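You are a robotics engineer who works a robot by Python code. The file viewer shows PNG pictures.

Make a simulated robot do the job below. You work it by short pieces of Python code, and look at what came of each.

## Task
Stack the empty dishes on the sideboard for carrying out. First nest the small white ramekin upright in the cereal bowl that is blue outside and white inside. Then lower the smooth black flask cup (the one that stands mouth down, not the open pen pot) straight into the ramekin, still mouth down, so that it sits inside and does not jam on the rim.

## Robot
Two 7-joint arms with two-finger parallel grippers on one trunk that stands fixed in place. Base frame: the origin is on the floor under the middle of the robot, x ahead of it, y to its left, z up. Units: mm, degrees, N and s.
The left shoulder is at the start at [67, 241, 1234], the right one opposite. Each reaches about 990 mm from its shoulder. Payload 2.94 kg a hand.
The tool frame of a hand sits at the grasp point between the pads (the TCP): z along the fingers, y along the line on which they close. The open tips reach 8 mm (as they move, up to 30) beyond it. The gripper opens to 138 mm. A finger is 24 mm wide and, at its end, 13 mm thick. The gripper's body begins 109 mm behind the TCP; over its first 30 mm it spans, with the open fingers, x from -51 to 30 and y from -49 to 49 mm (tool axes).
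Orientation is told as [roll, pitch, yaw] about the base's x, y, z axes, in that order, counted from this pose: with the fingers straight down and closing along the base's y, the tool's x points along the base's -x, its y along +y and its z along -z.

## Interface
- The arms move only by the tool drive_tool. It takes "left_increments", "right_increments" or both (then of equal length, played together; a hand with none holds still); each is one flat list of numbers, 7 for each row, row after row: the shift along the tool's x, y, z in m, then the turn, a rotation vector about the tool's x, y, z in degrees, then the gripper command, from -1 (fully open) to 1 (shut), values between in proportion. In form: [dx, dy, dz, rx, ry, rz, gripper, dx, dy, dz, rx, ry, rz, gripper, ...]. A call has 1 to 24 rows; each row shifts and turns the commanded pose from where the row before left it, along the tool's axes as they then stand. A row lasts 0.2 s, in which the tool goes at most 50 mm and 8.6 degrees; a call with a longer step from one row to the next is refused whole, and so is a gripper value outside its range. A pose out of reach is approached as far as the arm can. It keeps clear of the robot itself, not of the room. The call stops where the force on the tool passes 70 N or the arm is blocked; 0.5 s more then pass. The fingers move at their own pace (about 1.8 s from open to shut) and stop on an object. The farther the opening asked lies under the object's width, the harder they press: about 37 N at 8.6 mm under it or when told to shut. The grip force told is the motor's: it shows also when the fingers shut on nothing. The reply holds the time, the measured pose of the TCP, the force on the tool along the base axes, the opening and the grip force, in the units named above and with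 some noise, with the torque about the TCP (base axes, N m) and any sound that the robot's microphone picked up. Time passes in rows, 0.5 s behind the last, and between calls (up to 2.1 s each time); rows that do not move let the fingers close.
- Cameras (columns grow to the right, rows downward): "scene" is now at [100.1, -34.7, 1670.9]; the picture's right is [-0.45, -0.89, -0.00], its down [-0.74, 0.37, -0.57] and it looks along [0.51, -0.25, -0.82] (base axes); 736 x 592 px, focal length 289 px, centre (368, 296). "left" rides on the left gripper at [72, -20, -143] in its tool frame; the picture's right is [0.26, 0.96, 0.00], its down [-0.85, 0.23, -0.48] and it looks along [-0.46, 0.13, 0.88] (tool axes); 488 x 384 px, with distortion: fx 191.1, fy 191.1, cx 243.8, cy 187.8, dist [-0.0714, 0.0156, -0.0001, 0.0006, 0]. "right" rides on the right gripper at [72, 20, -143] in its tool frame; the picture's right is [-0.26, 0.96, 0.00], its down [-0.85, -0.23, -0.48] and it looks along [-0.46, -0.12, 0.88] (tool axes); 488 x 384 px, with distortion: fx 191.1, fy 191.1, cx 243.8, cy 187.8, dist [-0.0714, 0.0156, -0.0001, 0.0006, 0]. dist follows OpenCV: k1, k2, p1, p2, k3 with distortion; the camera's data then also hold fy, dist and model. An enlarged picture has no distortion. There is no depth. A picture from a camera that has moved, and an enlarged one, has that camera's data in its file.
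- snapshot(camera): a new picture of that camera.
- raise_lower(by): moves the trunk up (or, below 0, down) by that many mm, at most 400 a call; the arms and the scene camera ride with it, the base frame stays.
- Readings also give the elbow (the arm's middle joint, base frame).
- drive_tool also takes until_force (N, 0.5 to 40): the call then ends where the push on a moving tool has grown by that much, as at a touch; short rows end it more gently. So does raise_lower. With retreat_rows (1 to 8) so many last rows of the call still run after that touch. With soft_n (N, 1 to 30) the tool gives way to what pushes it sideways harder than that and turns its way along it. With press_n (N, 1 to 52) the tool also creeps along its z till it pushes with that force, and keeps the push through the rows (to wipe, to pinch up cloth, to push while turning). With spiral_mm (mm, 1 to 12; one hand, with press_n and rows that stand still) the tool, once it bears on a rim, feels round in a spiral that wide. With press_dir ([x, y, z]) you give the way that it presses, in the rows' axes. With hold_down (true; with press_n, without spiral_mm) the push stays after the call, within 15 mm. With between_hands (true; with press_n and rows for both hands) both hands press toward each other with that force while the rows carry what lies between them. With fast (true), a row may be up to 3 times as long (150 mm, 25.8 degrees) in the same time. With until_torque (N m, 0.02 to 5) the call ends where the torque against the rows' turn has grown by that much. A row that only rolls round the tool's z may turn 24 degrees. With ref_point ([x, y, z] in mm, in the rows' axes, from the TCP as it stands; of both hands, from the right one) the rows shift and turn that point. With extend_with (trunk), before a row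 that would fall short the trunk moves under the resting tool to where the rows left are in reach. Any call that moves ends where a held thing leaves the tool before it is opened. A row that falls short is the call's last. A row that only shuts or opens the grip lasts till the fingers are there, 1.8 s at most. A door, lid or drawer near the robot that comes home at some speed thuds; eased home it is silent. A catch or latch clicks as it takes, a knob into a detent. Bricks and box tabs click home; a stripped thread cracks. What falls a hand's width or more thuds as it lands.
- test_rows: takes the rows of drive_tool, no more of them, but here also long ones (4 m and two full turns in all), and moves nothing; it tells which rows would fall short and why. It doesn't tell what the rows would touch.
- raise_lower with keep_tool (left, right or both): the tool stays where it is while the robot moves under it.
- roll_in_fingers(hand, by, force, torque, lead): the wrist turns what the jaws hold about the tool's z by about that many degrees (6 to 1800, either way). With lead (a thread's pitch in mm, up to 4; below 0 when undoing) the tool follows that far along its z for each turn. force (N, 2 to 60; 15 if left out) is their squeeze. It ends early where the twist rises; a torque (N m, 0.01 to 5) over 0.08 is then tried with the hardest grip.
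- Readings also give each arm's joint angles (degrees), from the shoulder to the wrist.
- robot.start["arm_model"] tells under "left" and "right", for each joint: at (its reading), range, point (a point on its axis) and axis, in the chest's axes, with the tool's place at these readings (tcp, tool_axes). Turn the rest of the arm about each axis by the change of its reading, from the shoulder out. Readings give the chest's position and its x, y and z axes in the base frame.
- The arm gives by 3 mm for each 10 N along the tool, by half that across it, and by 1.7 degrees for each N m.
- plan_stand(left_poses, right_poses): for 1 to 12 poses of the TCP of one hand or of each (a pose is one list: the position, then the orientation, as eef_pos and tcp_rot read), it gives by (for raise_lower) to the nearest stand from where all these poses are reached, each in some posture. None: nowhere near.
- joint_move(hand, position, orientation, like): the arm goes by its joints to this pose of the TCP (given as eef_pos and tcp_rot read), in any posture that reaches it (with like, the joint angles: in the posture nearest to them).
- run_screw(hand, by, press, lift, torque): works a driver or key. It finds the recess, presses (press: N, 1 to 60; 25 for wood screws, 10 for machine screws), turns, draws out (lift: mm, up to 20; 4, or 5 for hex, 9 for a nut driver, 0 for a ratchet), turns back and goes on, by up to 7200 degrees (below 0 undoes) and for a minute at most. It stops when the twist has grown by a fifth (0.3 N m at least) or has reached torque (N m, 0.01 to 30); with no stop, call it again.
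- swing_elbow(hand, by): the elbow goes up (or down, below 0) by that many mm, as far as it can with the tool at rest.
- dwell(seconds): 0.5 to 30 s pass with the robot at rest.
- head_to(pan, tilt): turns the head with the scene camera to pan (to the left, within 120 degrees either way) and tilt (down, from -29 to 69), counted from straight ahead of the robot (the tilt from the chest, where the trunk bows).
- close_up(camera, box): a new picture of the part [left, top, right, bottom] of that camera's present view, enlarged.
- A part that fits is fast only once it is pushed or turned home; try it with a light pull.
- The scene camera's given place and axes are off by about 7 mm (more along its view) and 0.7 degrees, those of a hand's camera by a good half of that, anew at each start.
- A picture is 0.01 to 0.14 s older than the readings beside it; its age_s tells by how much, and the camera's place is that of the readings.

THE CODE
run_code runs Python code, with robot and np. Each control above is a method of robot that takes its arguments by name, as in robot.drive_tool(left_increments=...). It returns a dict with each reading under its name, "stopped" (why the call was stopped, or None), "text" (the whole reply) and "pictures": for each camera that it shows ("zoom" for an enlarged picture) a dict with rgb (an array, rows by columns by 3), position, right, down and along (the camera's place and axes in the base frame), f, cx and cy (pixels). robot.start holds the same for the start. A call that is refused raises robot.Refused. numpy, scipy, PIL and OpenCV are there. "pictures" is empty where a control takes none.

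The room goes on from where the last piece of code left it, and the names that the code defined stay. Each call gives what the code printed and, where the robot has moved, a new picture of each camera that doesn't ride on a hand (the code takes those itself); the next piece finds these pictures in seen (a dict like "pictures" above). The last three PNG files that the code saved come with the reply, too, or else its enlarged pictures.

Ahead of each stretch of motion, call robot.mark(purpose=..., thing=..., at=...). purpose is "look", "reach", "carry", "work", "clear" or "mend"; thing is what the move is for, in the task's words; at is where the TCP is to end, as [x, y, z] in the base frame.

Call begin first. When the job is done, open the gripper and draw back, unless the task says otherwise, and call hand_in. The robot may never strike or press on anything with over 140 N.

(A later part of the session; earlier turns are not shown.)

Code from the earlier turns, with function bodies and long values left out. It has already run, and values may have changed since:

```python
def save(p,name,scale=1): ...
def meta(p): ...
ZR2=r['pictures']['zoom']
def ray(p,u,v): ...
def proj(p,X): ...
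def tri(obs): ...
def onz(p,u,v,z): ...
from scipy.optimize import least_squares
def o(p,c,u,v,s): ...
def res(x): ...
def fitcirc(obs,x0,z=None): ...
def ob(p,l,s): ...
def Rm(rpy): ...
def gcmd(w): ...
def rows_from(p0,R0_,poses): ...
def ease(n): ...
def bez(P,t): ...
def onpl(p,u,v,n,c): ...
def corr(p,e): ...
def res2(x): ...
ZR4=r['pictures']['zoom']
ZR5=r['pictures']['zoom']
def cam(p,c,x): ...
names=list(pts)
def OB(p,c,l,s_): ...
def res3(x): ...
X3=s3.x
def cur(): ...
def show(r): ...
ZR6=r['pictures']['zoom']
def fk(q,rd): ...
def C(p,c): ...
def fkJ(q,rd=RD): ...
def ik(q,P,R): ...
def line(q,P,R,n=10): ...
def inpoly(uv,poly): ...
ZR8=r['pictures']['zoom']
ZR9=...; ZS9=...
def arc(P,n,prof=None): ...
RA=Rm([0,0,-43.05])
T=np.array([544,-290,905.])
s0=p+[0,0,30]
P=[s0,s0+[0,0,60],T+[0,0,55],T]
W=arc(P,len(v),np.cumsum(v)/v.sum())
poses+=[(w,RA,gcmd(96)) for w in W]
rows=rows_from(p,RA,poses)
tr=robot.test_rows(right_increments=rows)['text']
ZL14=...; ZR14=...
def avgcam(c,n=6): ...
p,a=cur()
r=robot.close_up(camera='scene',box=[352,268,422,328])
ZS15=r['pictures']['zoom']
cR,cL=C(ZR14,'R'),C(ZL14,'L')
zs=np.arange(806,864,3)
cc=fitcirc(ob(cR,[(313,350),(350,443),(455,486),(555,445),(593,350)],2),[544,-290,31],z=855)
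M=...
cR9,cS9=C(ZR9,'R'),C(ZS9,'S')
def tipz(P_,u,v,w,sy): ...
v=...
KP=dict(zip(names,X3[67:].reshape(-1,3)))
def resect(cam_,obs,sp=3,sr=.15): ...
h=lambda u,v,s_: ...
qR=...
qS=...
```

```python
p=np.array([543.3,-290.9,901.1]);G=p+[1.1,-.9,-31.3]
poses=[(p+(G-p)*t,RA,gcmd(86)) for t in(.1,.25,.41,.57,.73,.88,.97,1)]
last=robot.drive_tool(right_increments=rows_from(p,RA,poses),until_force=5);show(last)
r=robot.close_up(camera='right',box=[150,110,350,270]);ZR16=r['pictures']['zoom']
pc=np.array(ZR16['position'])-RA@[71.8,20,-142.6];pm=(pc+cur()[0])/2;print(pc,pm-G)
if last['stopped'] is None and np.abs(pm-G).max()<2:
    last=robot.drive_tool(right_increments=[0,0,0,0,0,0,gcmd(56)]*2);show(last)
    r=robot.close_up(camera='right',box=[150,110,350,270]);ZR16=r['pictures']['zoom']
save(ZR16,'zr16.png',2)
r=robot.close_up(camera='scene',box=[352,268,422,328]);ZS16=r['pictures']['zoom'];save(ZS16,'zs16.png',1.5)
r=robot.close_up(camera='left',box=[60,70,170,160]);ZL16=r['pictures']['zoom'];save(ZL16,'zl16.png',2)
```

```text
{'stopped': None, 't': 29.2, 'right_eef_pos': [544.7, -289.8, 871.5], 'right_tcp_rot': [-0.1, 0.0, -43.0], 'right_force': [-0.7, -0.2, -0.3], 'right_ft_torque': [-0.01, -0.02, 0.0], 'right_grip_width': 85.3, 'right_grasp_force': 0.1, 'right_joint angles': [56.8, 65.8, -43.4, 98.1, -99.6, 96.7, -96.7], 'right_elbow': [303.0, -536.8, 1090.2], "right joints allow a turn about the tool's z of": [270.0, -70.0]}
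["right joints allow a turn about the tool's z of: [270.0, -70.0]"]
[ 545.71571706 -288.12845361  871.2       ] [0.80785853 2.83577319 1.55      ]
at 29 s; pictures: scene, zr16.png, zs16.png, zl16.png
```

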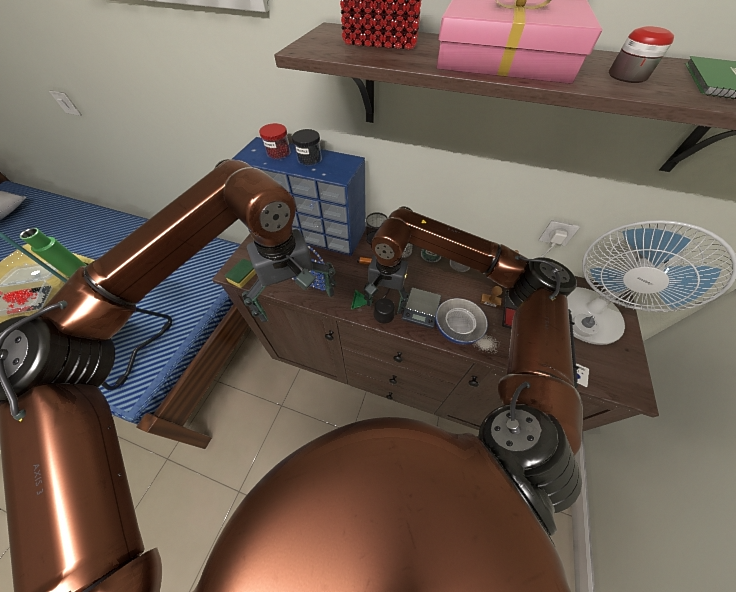

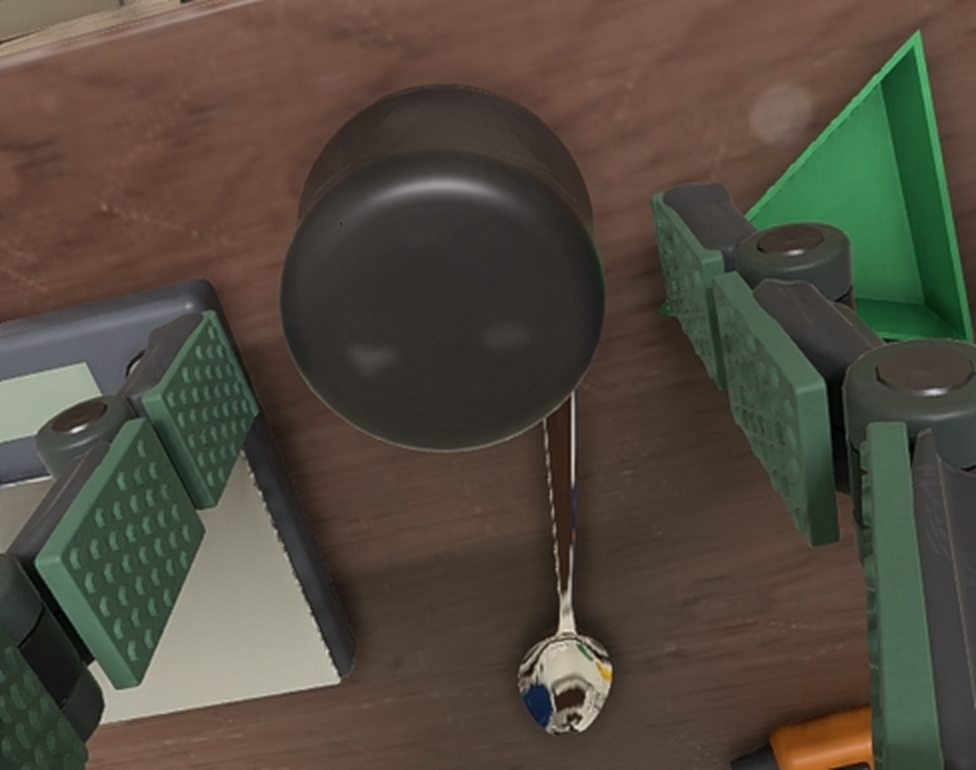

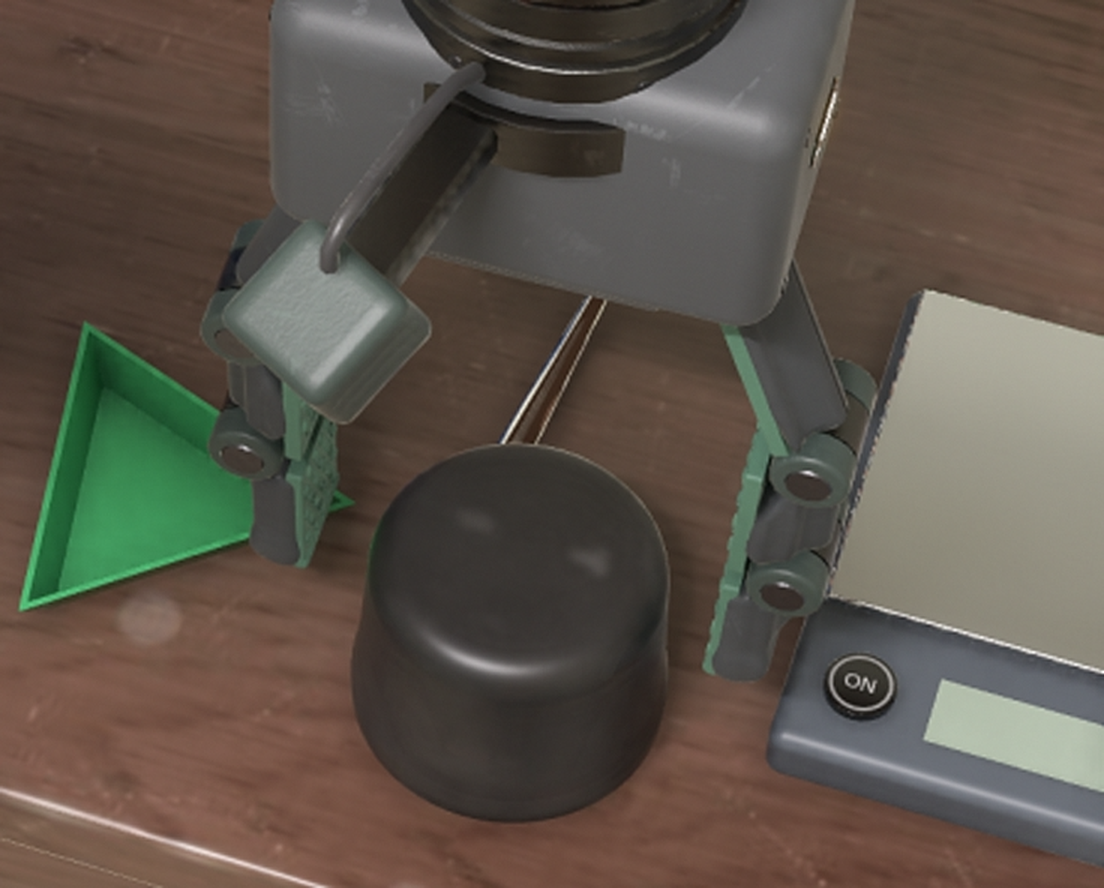

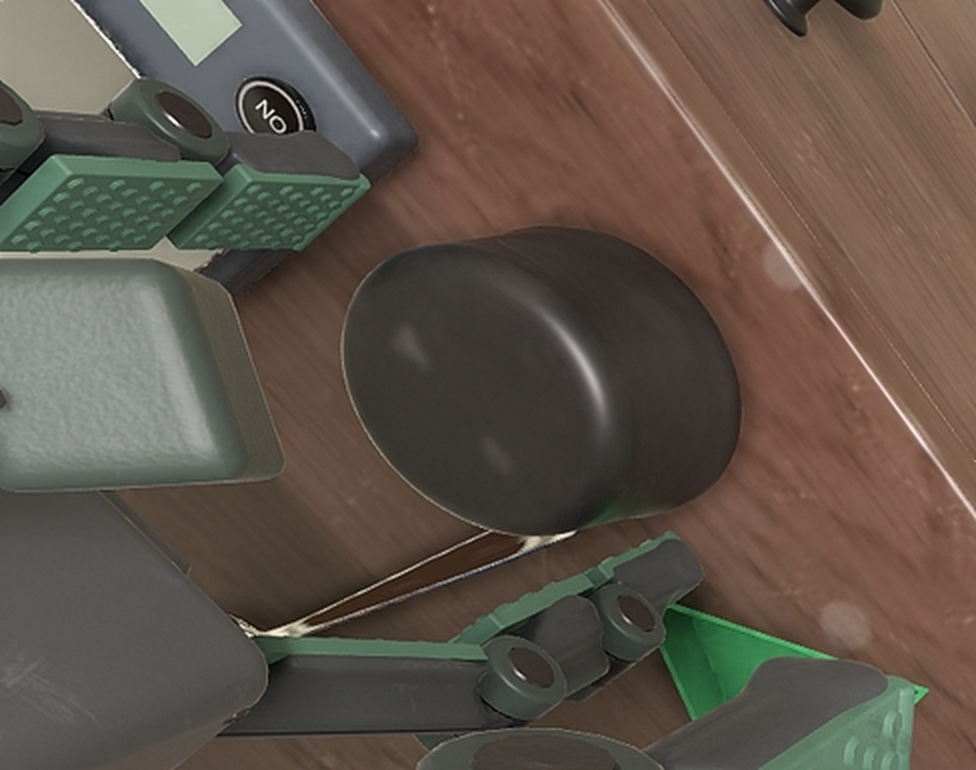

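```python
cR=C(ZR16,'R')
c1=fitcirc(ob(cR,[(279,295),(322,402),(445,453),(562,408),(606,295)],2),[544,-290,31],z=856.5);print(c1)
off=RA.T@(np.r_[c1[0][:2],856.5]-pc);print(off)
d=np.clip(off[:2],-2.5,2.5)/1000
last=robot.drive_tool(right_increments=[float(d[0]),float(d[1]),0.0015,0,0,0,gcmd(76), 0,0,0,0,0,0,gcmd(56), 0,0,0,0,0,0,gcmd(56)]);show(last)
r=robot.close_up(camera='right',box=[150,110,350,270]);ZR17=r['pictures']['zoom'];save(ZR17,'zr17.png',2)
r=robot.close_up(camera='scene',box=[352,268,422,328]);ZS17=r['pictures']['zoom'];save(ZS17,'zs17.png',1.5)
r=robot.close_up(camera='left',box=[60,70,170,160]);ZL17=r['pictures']['zoom'];save(ZL17,'zl17.png',2)
```

```text
(array([ 544.2, -288.4,   31.6]), np.float64(0.12))
[ 0.92225534 -1.2331183  14.7       ]
{'stopped': None, 't': 30.7, 'right_eef_pos': [542.7, -289.6, 869.9], 'right_tcp_rot': [-0.1, 0.0, -43.0], 'right_force': [-1.8, -0.2, 2.7], 'right_mean force': [0.33, 0.21, 0.57], 'right_ft_torque': [-0.02, 0.0, -0.02], 'right_grip_width': 67.4, 'right_grasp_force': 37.3, 'right_joint angles': [56.6, 66.0, -43.4, 98.5, -99.6, 96.5, -96.6], 'right_elbow': [305.2, -541.9, 1094.6], "right joints allow a turn about the tool's z of": [270.0, -70.0]}
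["right joints allow a turn about the tool's z of: [270.0, -70.0]"]
at 31 s; pictures: scene, zr17.png, zs17.png, zl17.png
```

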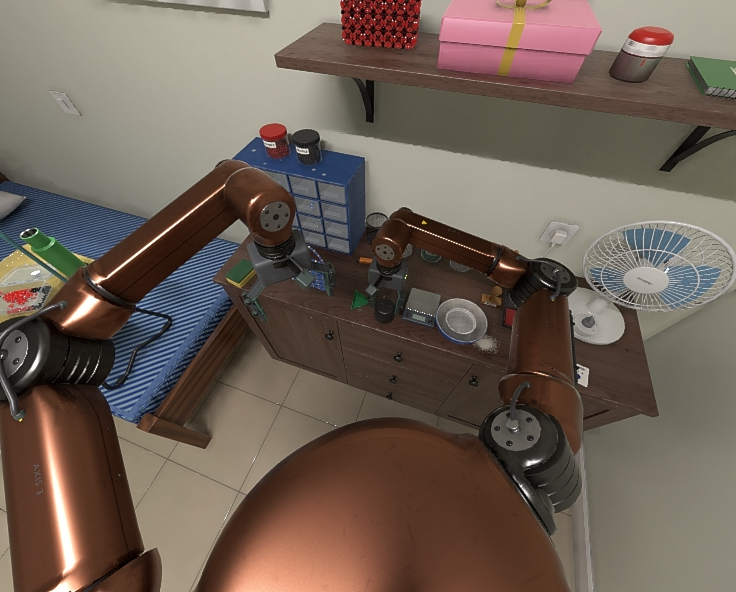

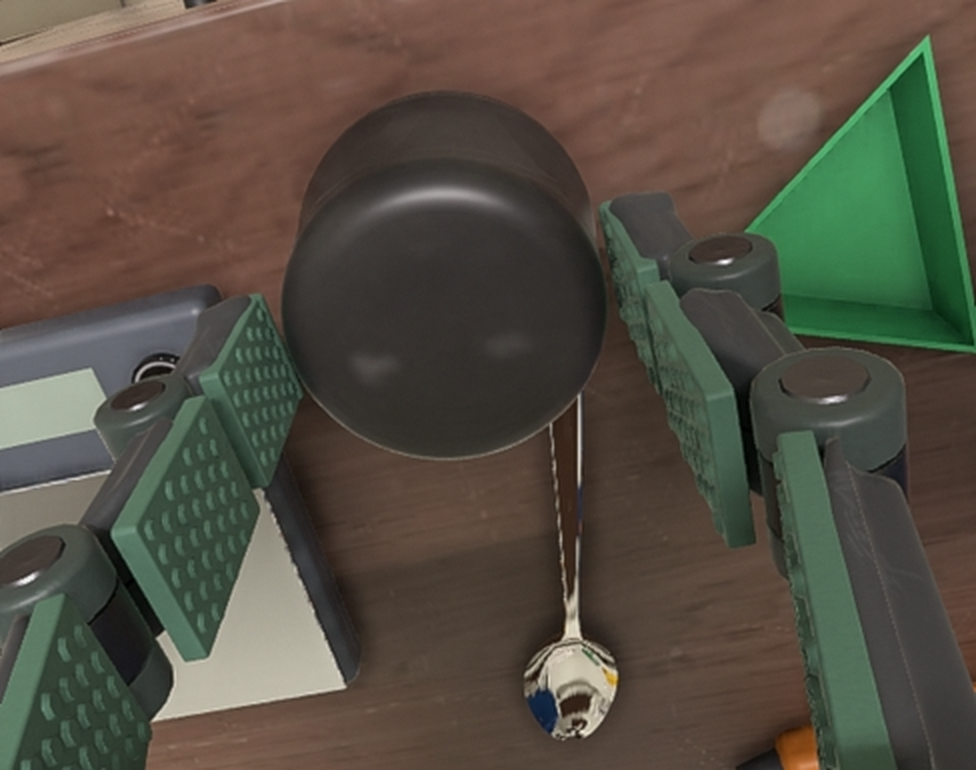

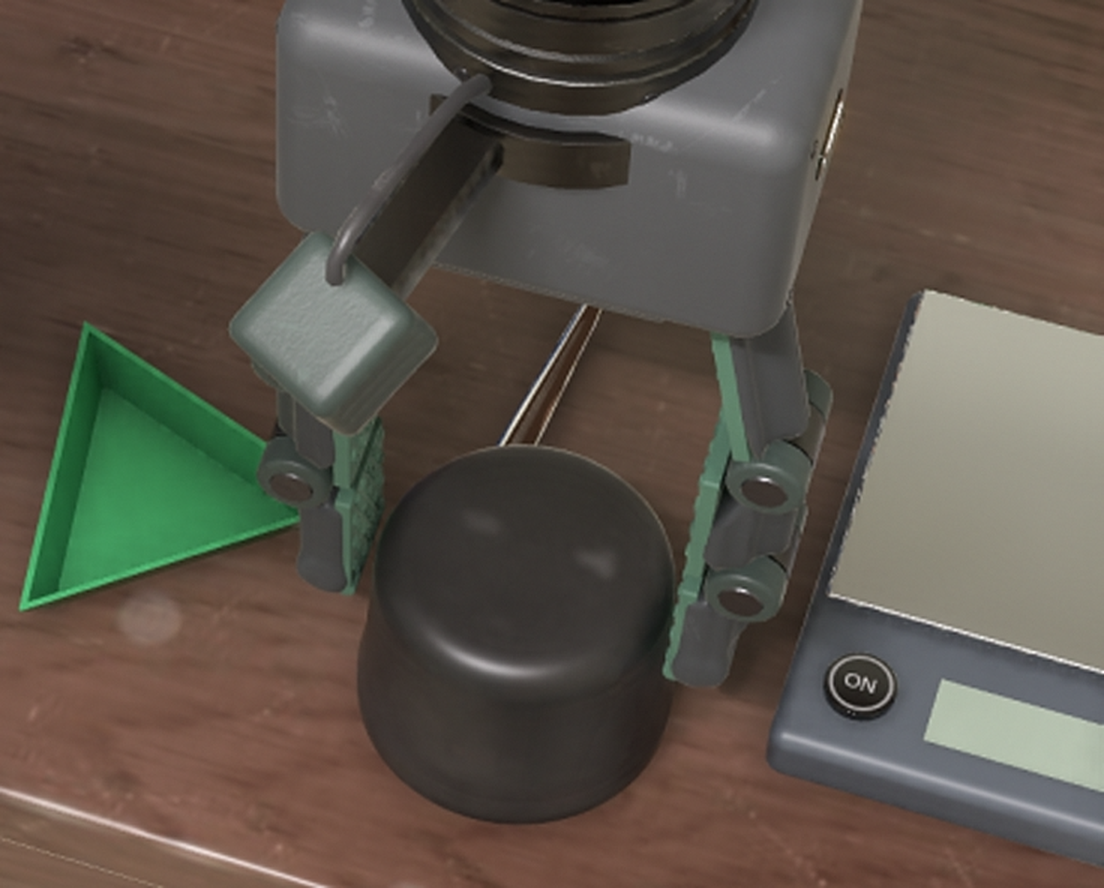

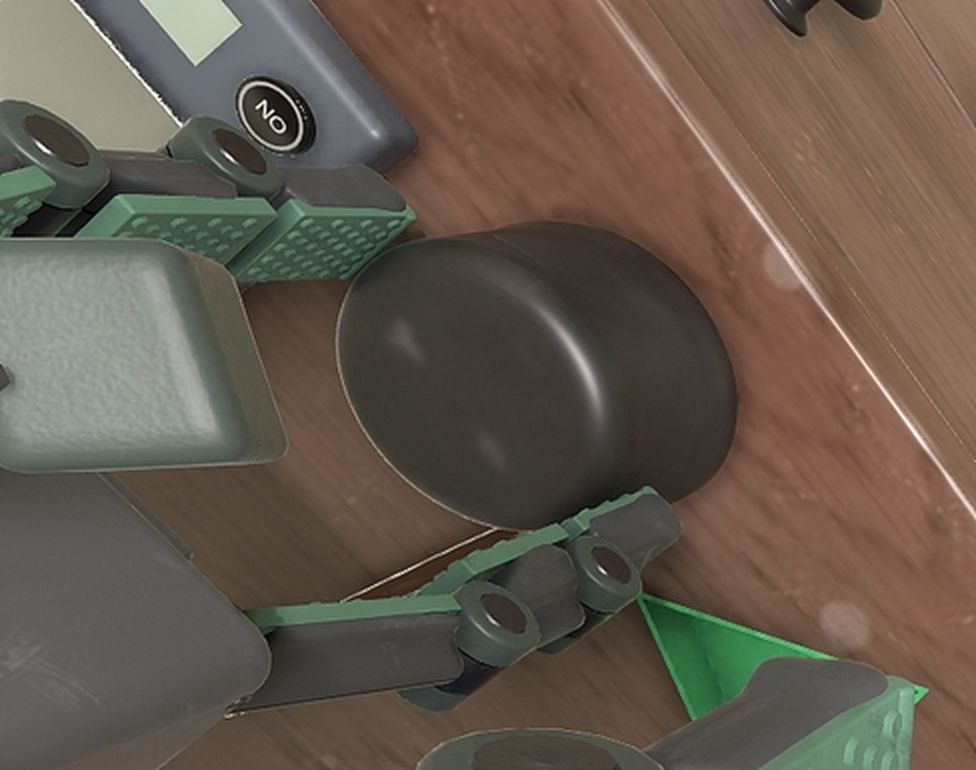

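```python
p=np.array([543.3,-289.3,869.9]);T=np.array([393.6,-464.2,942.])
W=arc([p,np.r_[p[:2],950],np.r_[(p[:2]+T[:2])/2,985],np.r_[T[:2],985],T],17)
for w in W: print(w.round(),np.linalg.norm(w[:2]-T[:2]).round(),(w[2]-63.6).round())
rows=rows_from(p,RA,[(w,RA,gcmd(56)) for w in W]+[(T,RA,gcmd(56))]*2);tr=robot.test_rows(right_increments=rows)['text'];print(tr)
if 'every row' in tr and all(w[2]-63.6>888 for w in W if 25<np.linalg.norm(w[:2]-T[:2])<125):
    robot.mark(purpose='carry',thing='smooth black flask cup',at=[393.6,-464.2,894])
    last=robot.drive_tool(right_increments=rows);show(last)
    r=robot.close_up(camera='right',box=[150,90,350,250]);ZR18=r['pictures']['zoom'];save(ZR18,'zr18.png',2)
    r=robot.close_up(camera='scene',box=[425,288,500,350]);ZS18=r['pictures']['zoom'];save(ZS18,'zs18.png',1.5)
```

```text
[ 543. -289.  873.] 230.0 809.0
[ 543. -290.  881.] 229.0 817.0
[ 541. -292.  893.] 226.0 830.0
[ 536. -298.  908.] 219.0 845.0
[ 528. -308.  924.] 206.0 860.0
[ 516. -321.  938.] 188.0 874.0
[ 502. -337.  949.] 167.0 886.0
[ 487. -355.  959.] 144.0 895.0
[ 471. -374.  966.] 119.0 902.0
[ 455. -393.  970.] 94.0 906.0
[ 439. -411.  972.] 70.0 908.0
[ 425. -428.  971.] 48.0 907.0
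[ 412. -443.  967.] 28.0 904.0
[ 402. -455.  961.] 12.0 898.0
[ 396. -462.  953.] 3.0 889.0
[ 394. -464.  945.] 0.0 881.0
[ 394. -464.  942.] 0.0 878.0
every row is in reach
{'stopped': None, 't': 34.6, 'right_eef_pos': [392.7, -465.5, 939.7], 'right_tcp_rot': [-0.1, 0.0, -43.0], 'right_force': [-0.7, 0.4, -0.2], 'right_mean force': [0.1, -0.11, -0.44], 'right_ft_torque': [0.03, 0.03, -0.01], 'right_grip_width': 67.4, 'right_grasp_force': 36.6, 'right_joint angles': [28.6, 116.1, -35.5, 114.1, -70.4, 70.1, -120.9], 'right_elbow': [88.5, -587.3, 1307.4], "right joints allow a turn about the tool's z of": [320.0, -50.0]}
["right joints allow a turn about the tool's z of: [320.0, -50.0]"]
at 35 s; pictures: scene, zr18.png, zs18.png
```

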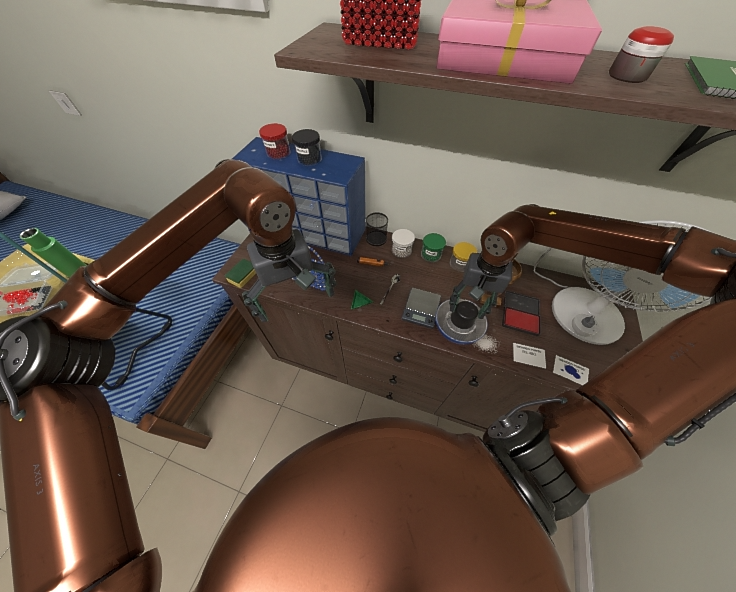

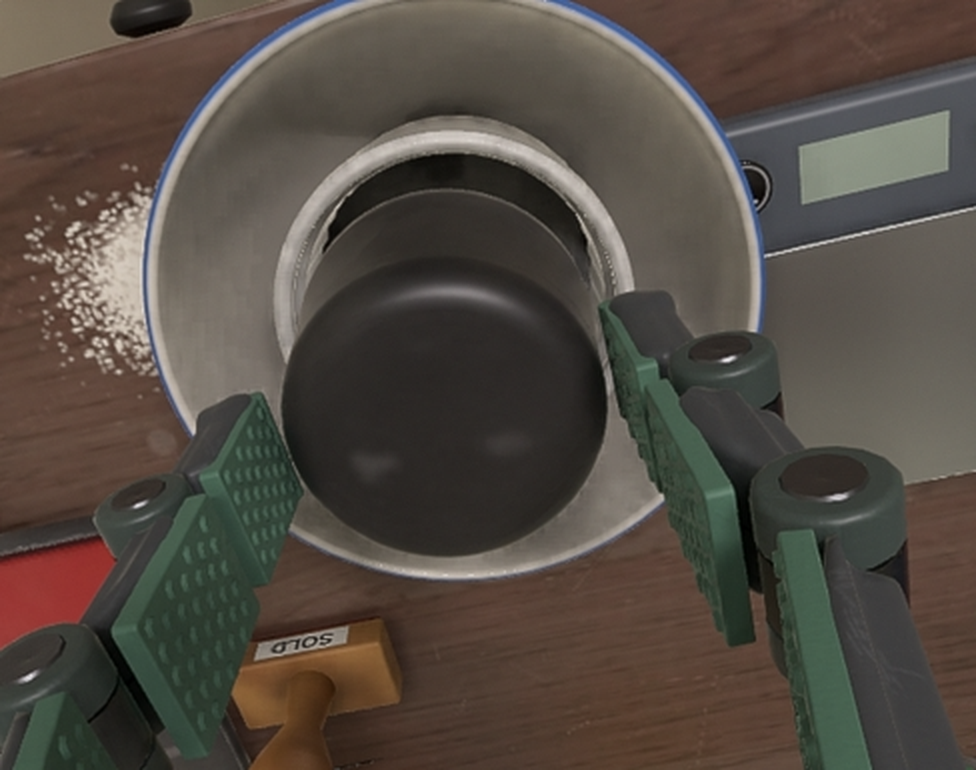

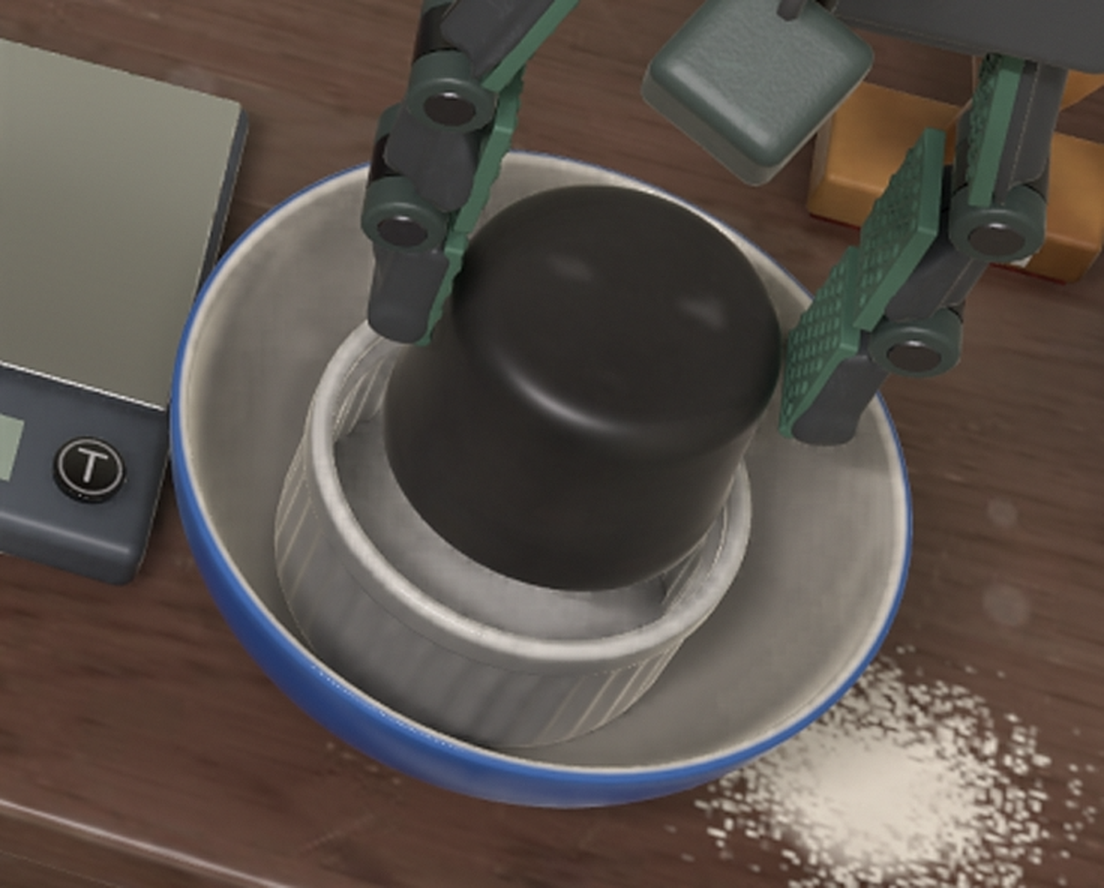

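```python
cR,cS=C(ZR18,'R'),C(ZS18,'S')
ra=ob(cR,[(274,300),(290,232),(340,166),(450,128),(560,163),(615,225),(634,290),(284,358)],2)
rb=ob(cS,[(311,440),(325,370),(362,325),(751,505),(743,555),(715,605)],1.5)
ca=ob(cR,[(312,272),(365,213),(445,189),(525,212),(575,270)],2)
cb=ob(cS,[(384,420),(405,490),(475,561),(580,592),(660,572),(710,528)],1.5)
print('ram',fitcirc(ra+rb,[394,-465,45,868]),fitcirc(ra,[394,-465,45],z=867.6),fitcirc(rb,[394,-465,45],z=867.6))
print('cup',fitcirc(ca+cb,[394,-465,35,876]),fitcirc(ca,[394,-465,35],z=876.5),fitcirc(cb,[394,-465,35],z=876.5))
print('bowl',fitcirc(ob(cR,[(143,280),(175,145),(275,22),(650,35),(735,155),(766,280),(470,580),(330,555),(620,535),(188,432)],2),[394,-465,75],z=875))
print(np.array(ZR18['position'])-RA@[71.8,20,-142.6])
```

```text
ram (array([ 393. , -463.7,   44.7,  869.7]), np.float64(0.38)) (array([ 393.3, -463.8,   44.9]), np.float64(0.14)) (array([ 393.7, -465.5,   45. ]), np.float64(0.19))
cup (array([ 391.3, -465. ,   34.1,  881.1]), np.float64(0.24)) (array([ 392.4, -466.3,   34.8]), np.float64(0.15)) (array([ 392.8, -467.8,   34.2]), np.float64(0.21))
bowl (array([ 393.1, -463.2,   74.9]), np.float64(0.53))
[ 393.41571706 -464.62845361  940.        ]
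at 35 s; pictures: none, as the robot has not moved
```

```python
p=np.array([393,-465,940.]);sh=np.array([.6,1.9,0])
dz=np.cumsum([1,2,2.5,3,3,3,3,3,3,3,3,3,3,3,2,1.5,1.5,1.5,1.5,1.5,1.5,1.5])
rows=rows_from(p,RA,[(p+sh-[0,0,d],RA,gcmd(56)) for d in dz]);print(dz[-1],robot.test_rows(right_increments=rows)['text'])
last=robot.drive_tool(right_increments=rows,until_force=3);show(last)
r=robot.close_up(camera='right',box=[150,90,350,250]);ZR19=r['pictures']['zoom'];save(ZR19,'zr19.png',2)
r=robot.close_up(camera='scene',box=[425,288,500,350]);ZS19=r['pictures']['zoom'];save(ZS19,'zs19.png',1.5)
```

```text
51.0 every row is in reach
{'stopped': "stopped in row 21 (right hand): the force on the tool changed by as much as was asked; the commanded pose now lies on the row's line, as far along as the tool got", 't': 39.4, 'right_eef_pos': [395.3, -464.9, 893.7], 'right_tcp_rot': [-0.1, 0.0, -43.0], 'right_force': [-0.1, 0.9, -0.2], 'right_ft_torque': [-0.01, -0.02, -0.01], 'right_grip_width': 67.4, 'right_grasp_force': 37.0, 'right_joint angles': [26.2, 110.9, -36.5, 114.1, -76.5, 67.8, -118.0], 'right_elbow': [98.7, -603.4, 1275.8], "right joints allow a turn about the tool's z of": [290.0, -50.0]}
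["right joints allow a turn about the tool's z of: [290.0, -50.0]", "stopped in row 21 (right hand): the force on the tool changed by as much as was asked; the commanded pose now lies on the row's line, as far along as the tool got"]
at 39 s; pictures: scene, zr19.png, zs19.png
```

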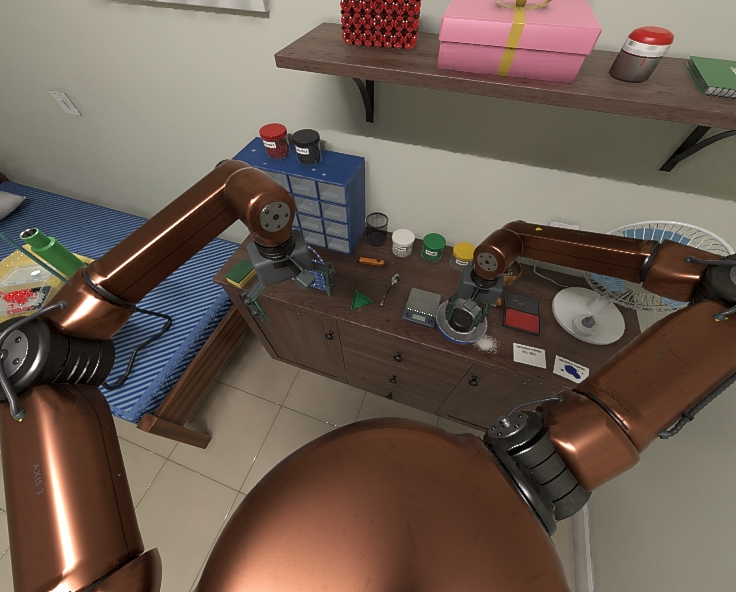

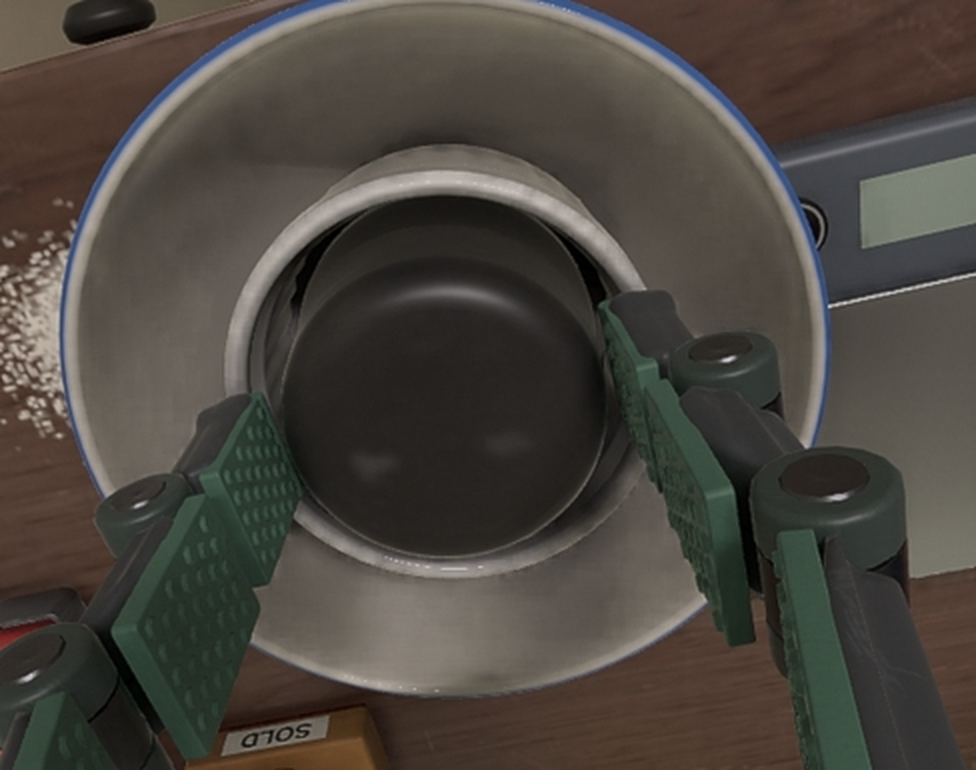

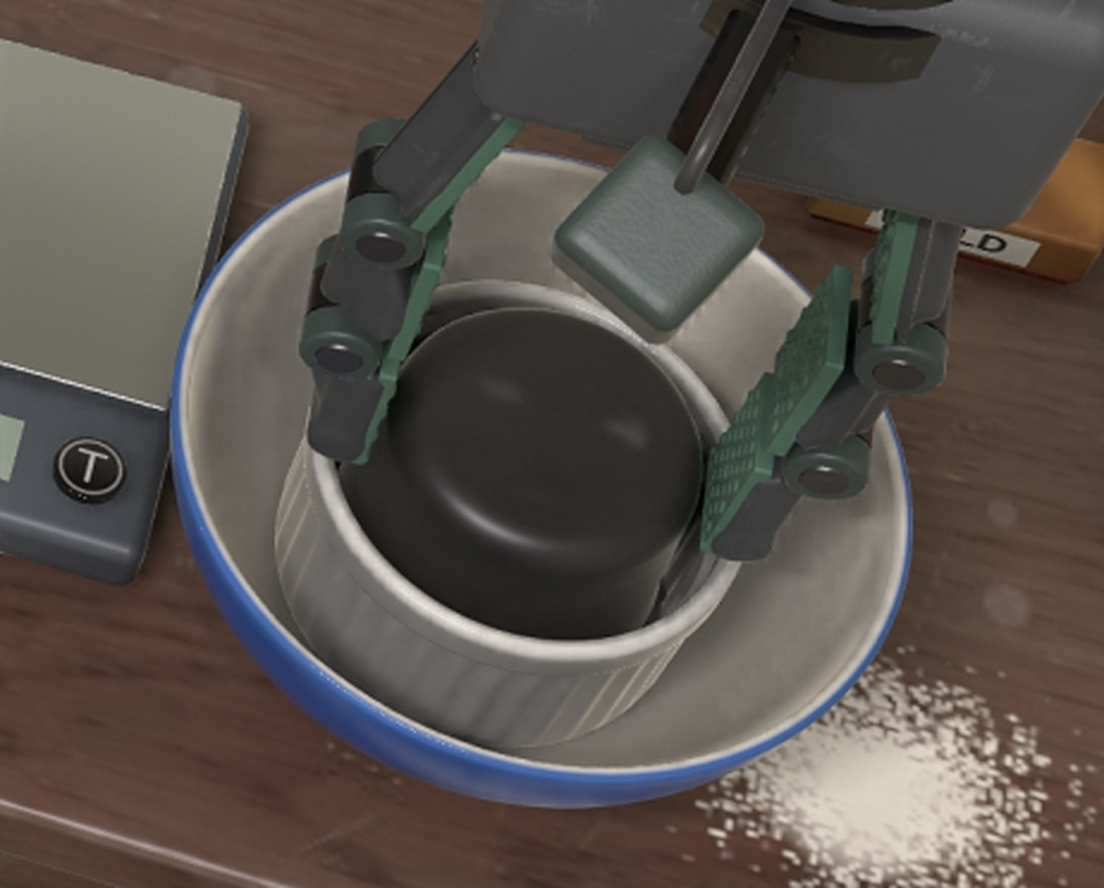

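```python
p,a=cur();T=p+[0,0,120]
poses=[(p,RA,gcmd(88))]+[(p+(T-p)*t,RA,gcmd(88 if i<3 else 110)) for i,t in enumerate(ease(9))]
rows=rows_from(p,RA,poses);tr=robot.test_rows(right_increments=rows)['text'];print(tr)
if 'every row' in tr:
    robot.mark(purpose='clear',thing='smooth black flask cup',at=T.tolist())
    last=robot.drive_tool(right_increments=rows);show(last)
    r=robot.close_up(camera='right',box=[165,65,325,195]);ZR20=r['pictures']['zoom'];save(ZR20,'zr20.png',2)
    r=robot.close_up(camera='scene',box=[425,288,500,350]);ZS20=r['pictures']['zoom'];save(ZS20,'zs20.png',1.5)
    r=robot.close_up(camera='scene',box=[335,205,635,395]);save(r['pictures']['zoom'],'zs21.png',1.5)
```

```text
every row is in reach
{'stopped': None, 't': 42.3, 'right_eef_pos': [394.3, -463.5, 1013.3], 'right_tcp_rot': [-0.1, 0.0, -43.0], 'right_force': [0.8, -0.3, 0.0], 'right_ft_torque': [0.04, 0.01, 0.02], 'right_grip_width': 109.6, 'right_grasp_force': 0.0, 'right_joint angles': [32.2, 121.0, -31.8, 112.0, -63.3, 76.9, -123.9], 'right_elbow': [71.6, -577.8, 1334.5], "right joints allow a turn about the tool's z of": [310.0, -50.0]}
["right joints allow a turn about the tool's z of: [310.0, -50.0]"]
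at 42 s; pictures: scene, zr20.png, zs20.png, zs21.png
```

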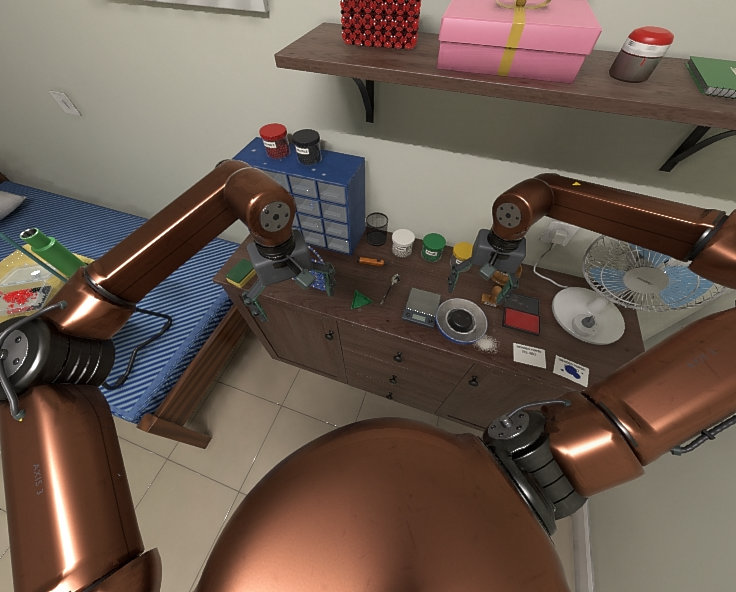

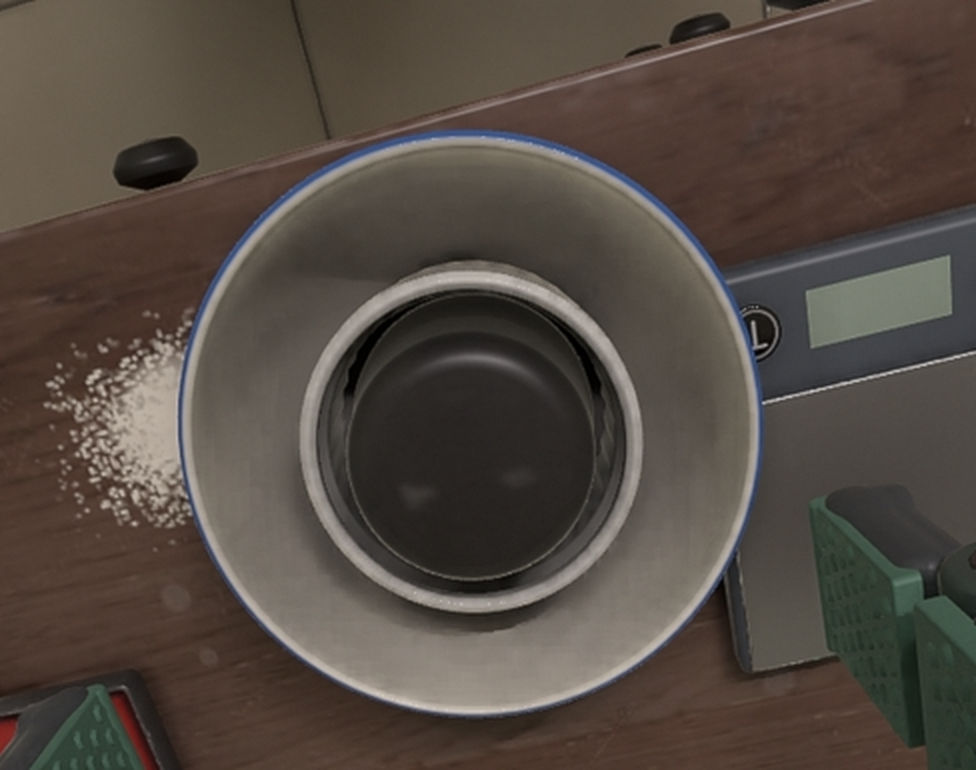

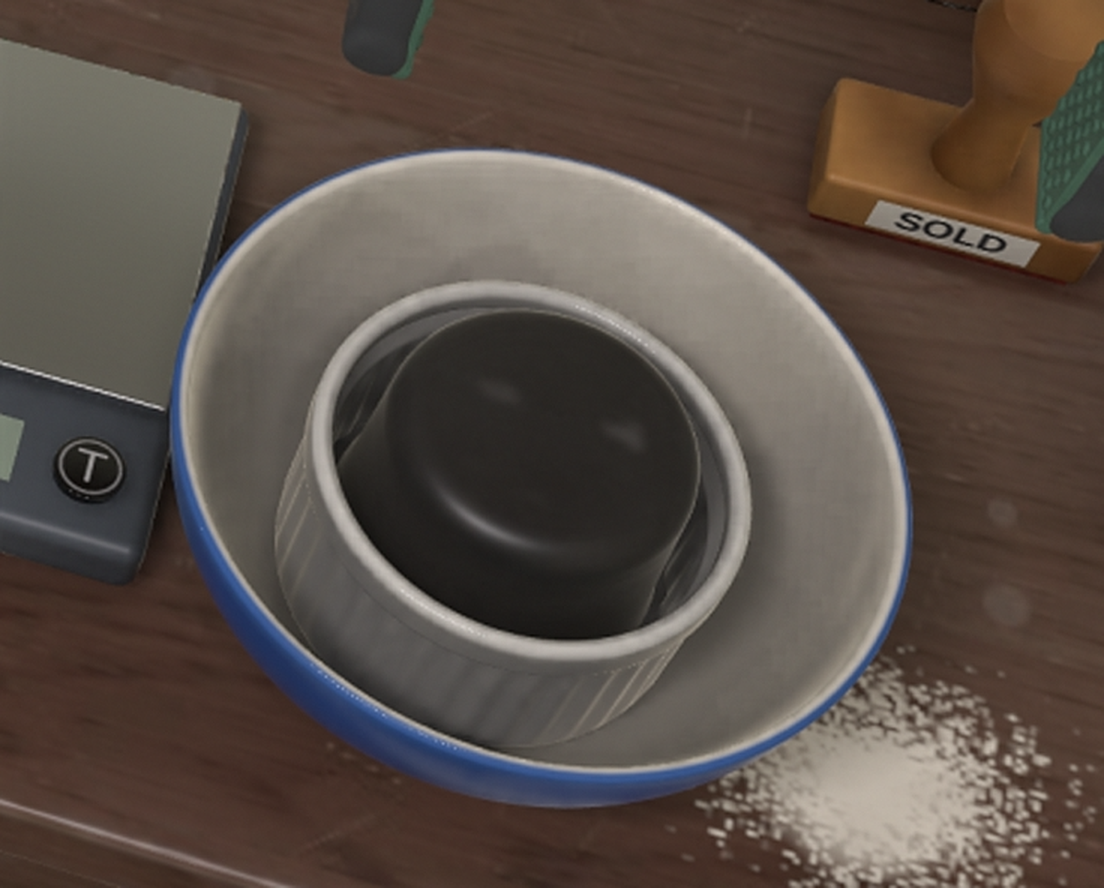

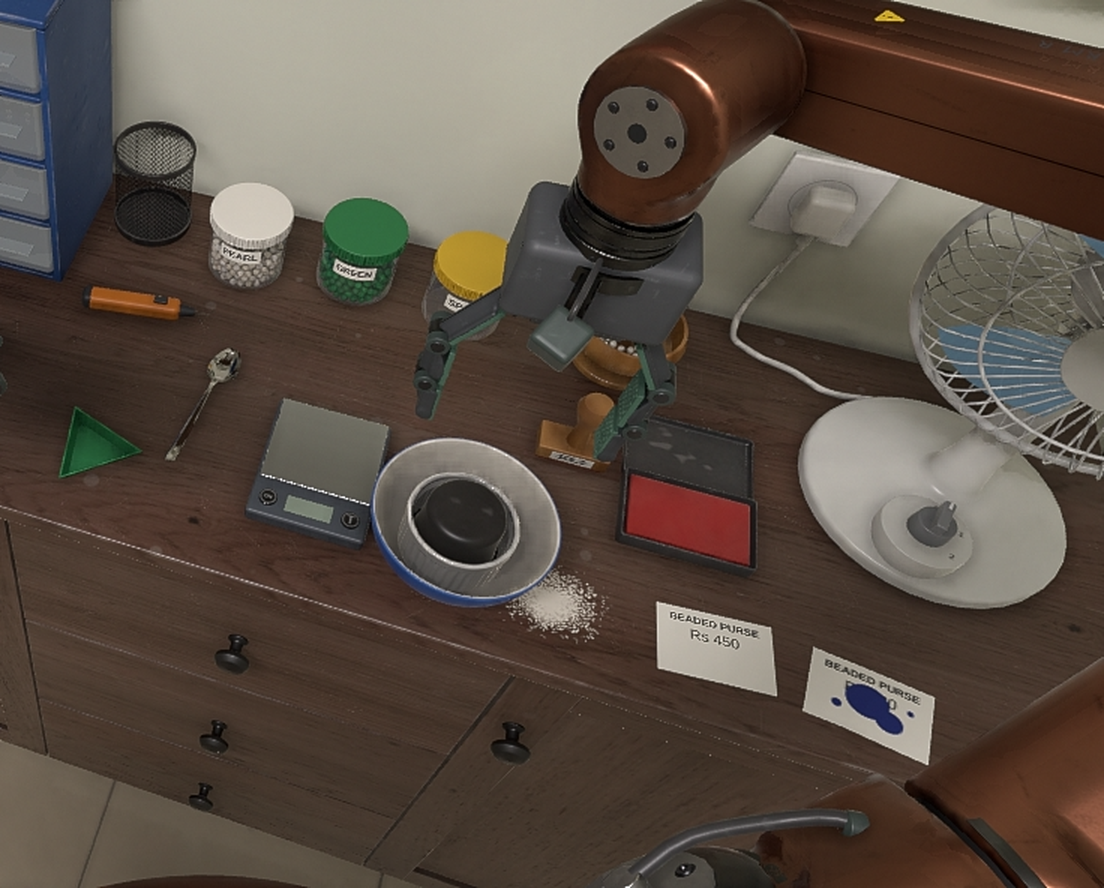

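Request:
hand_in()

```text
Handed in.
```

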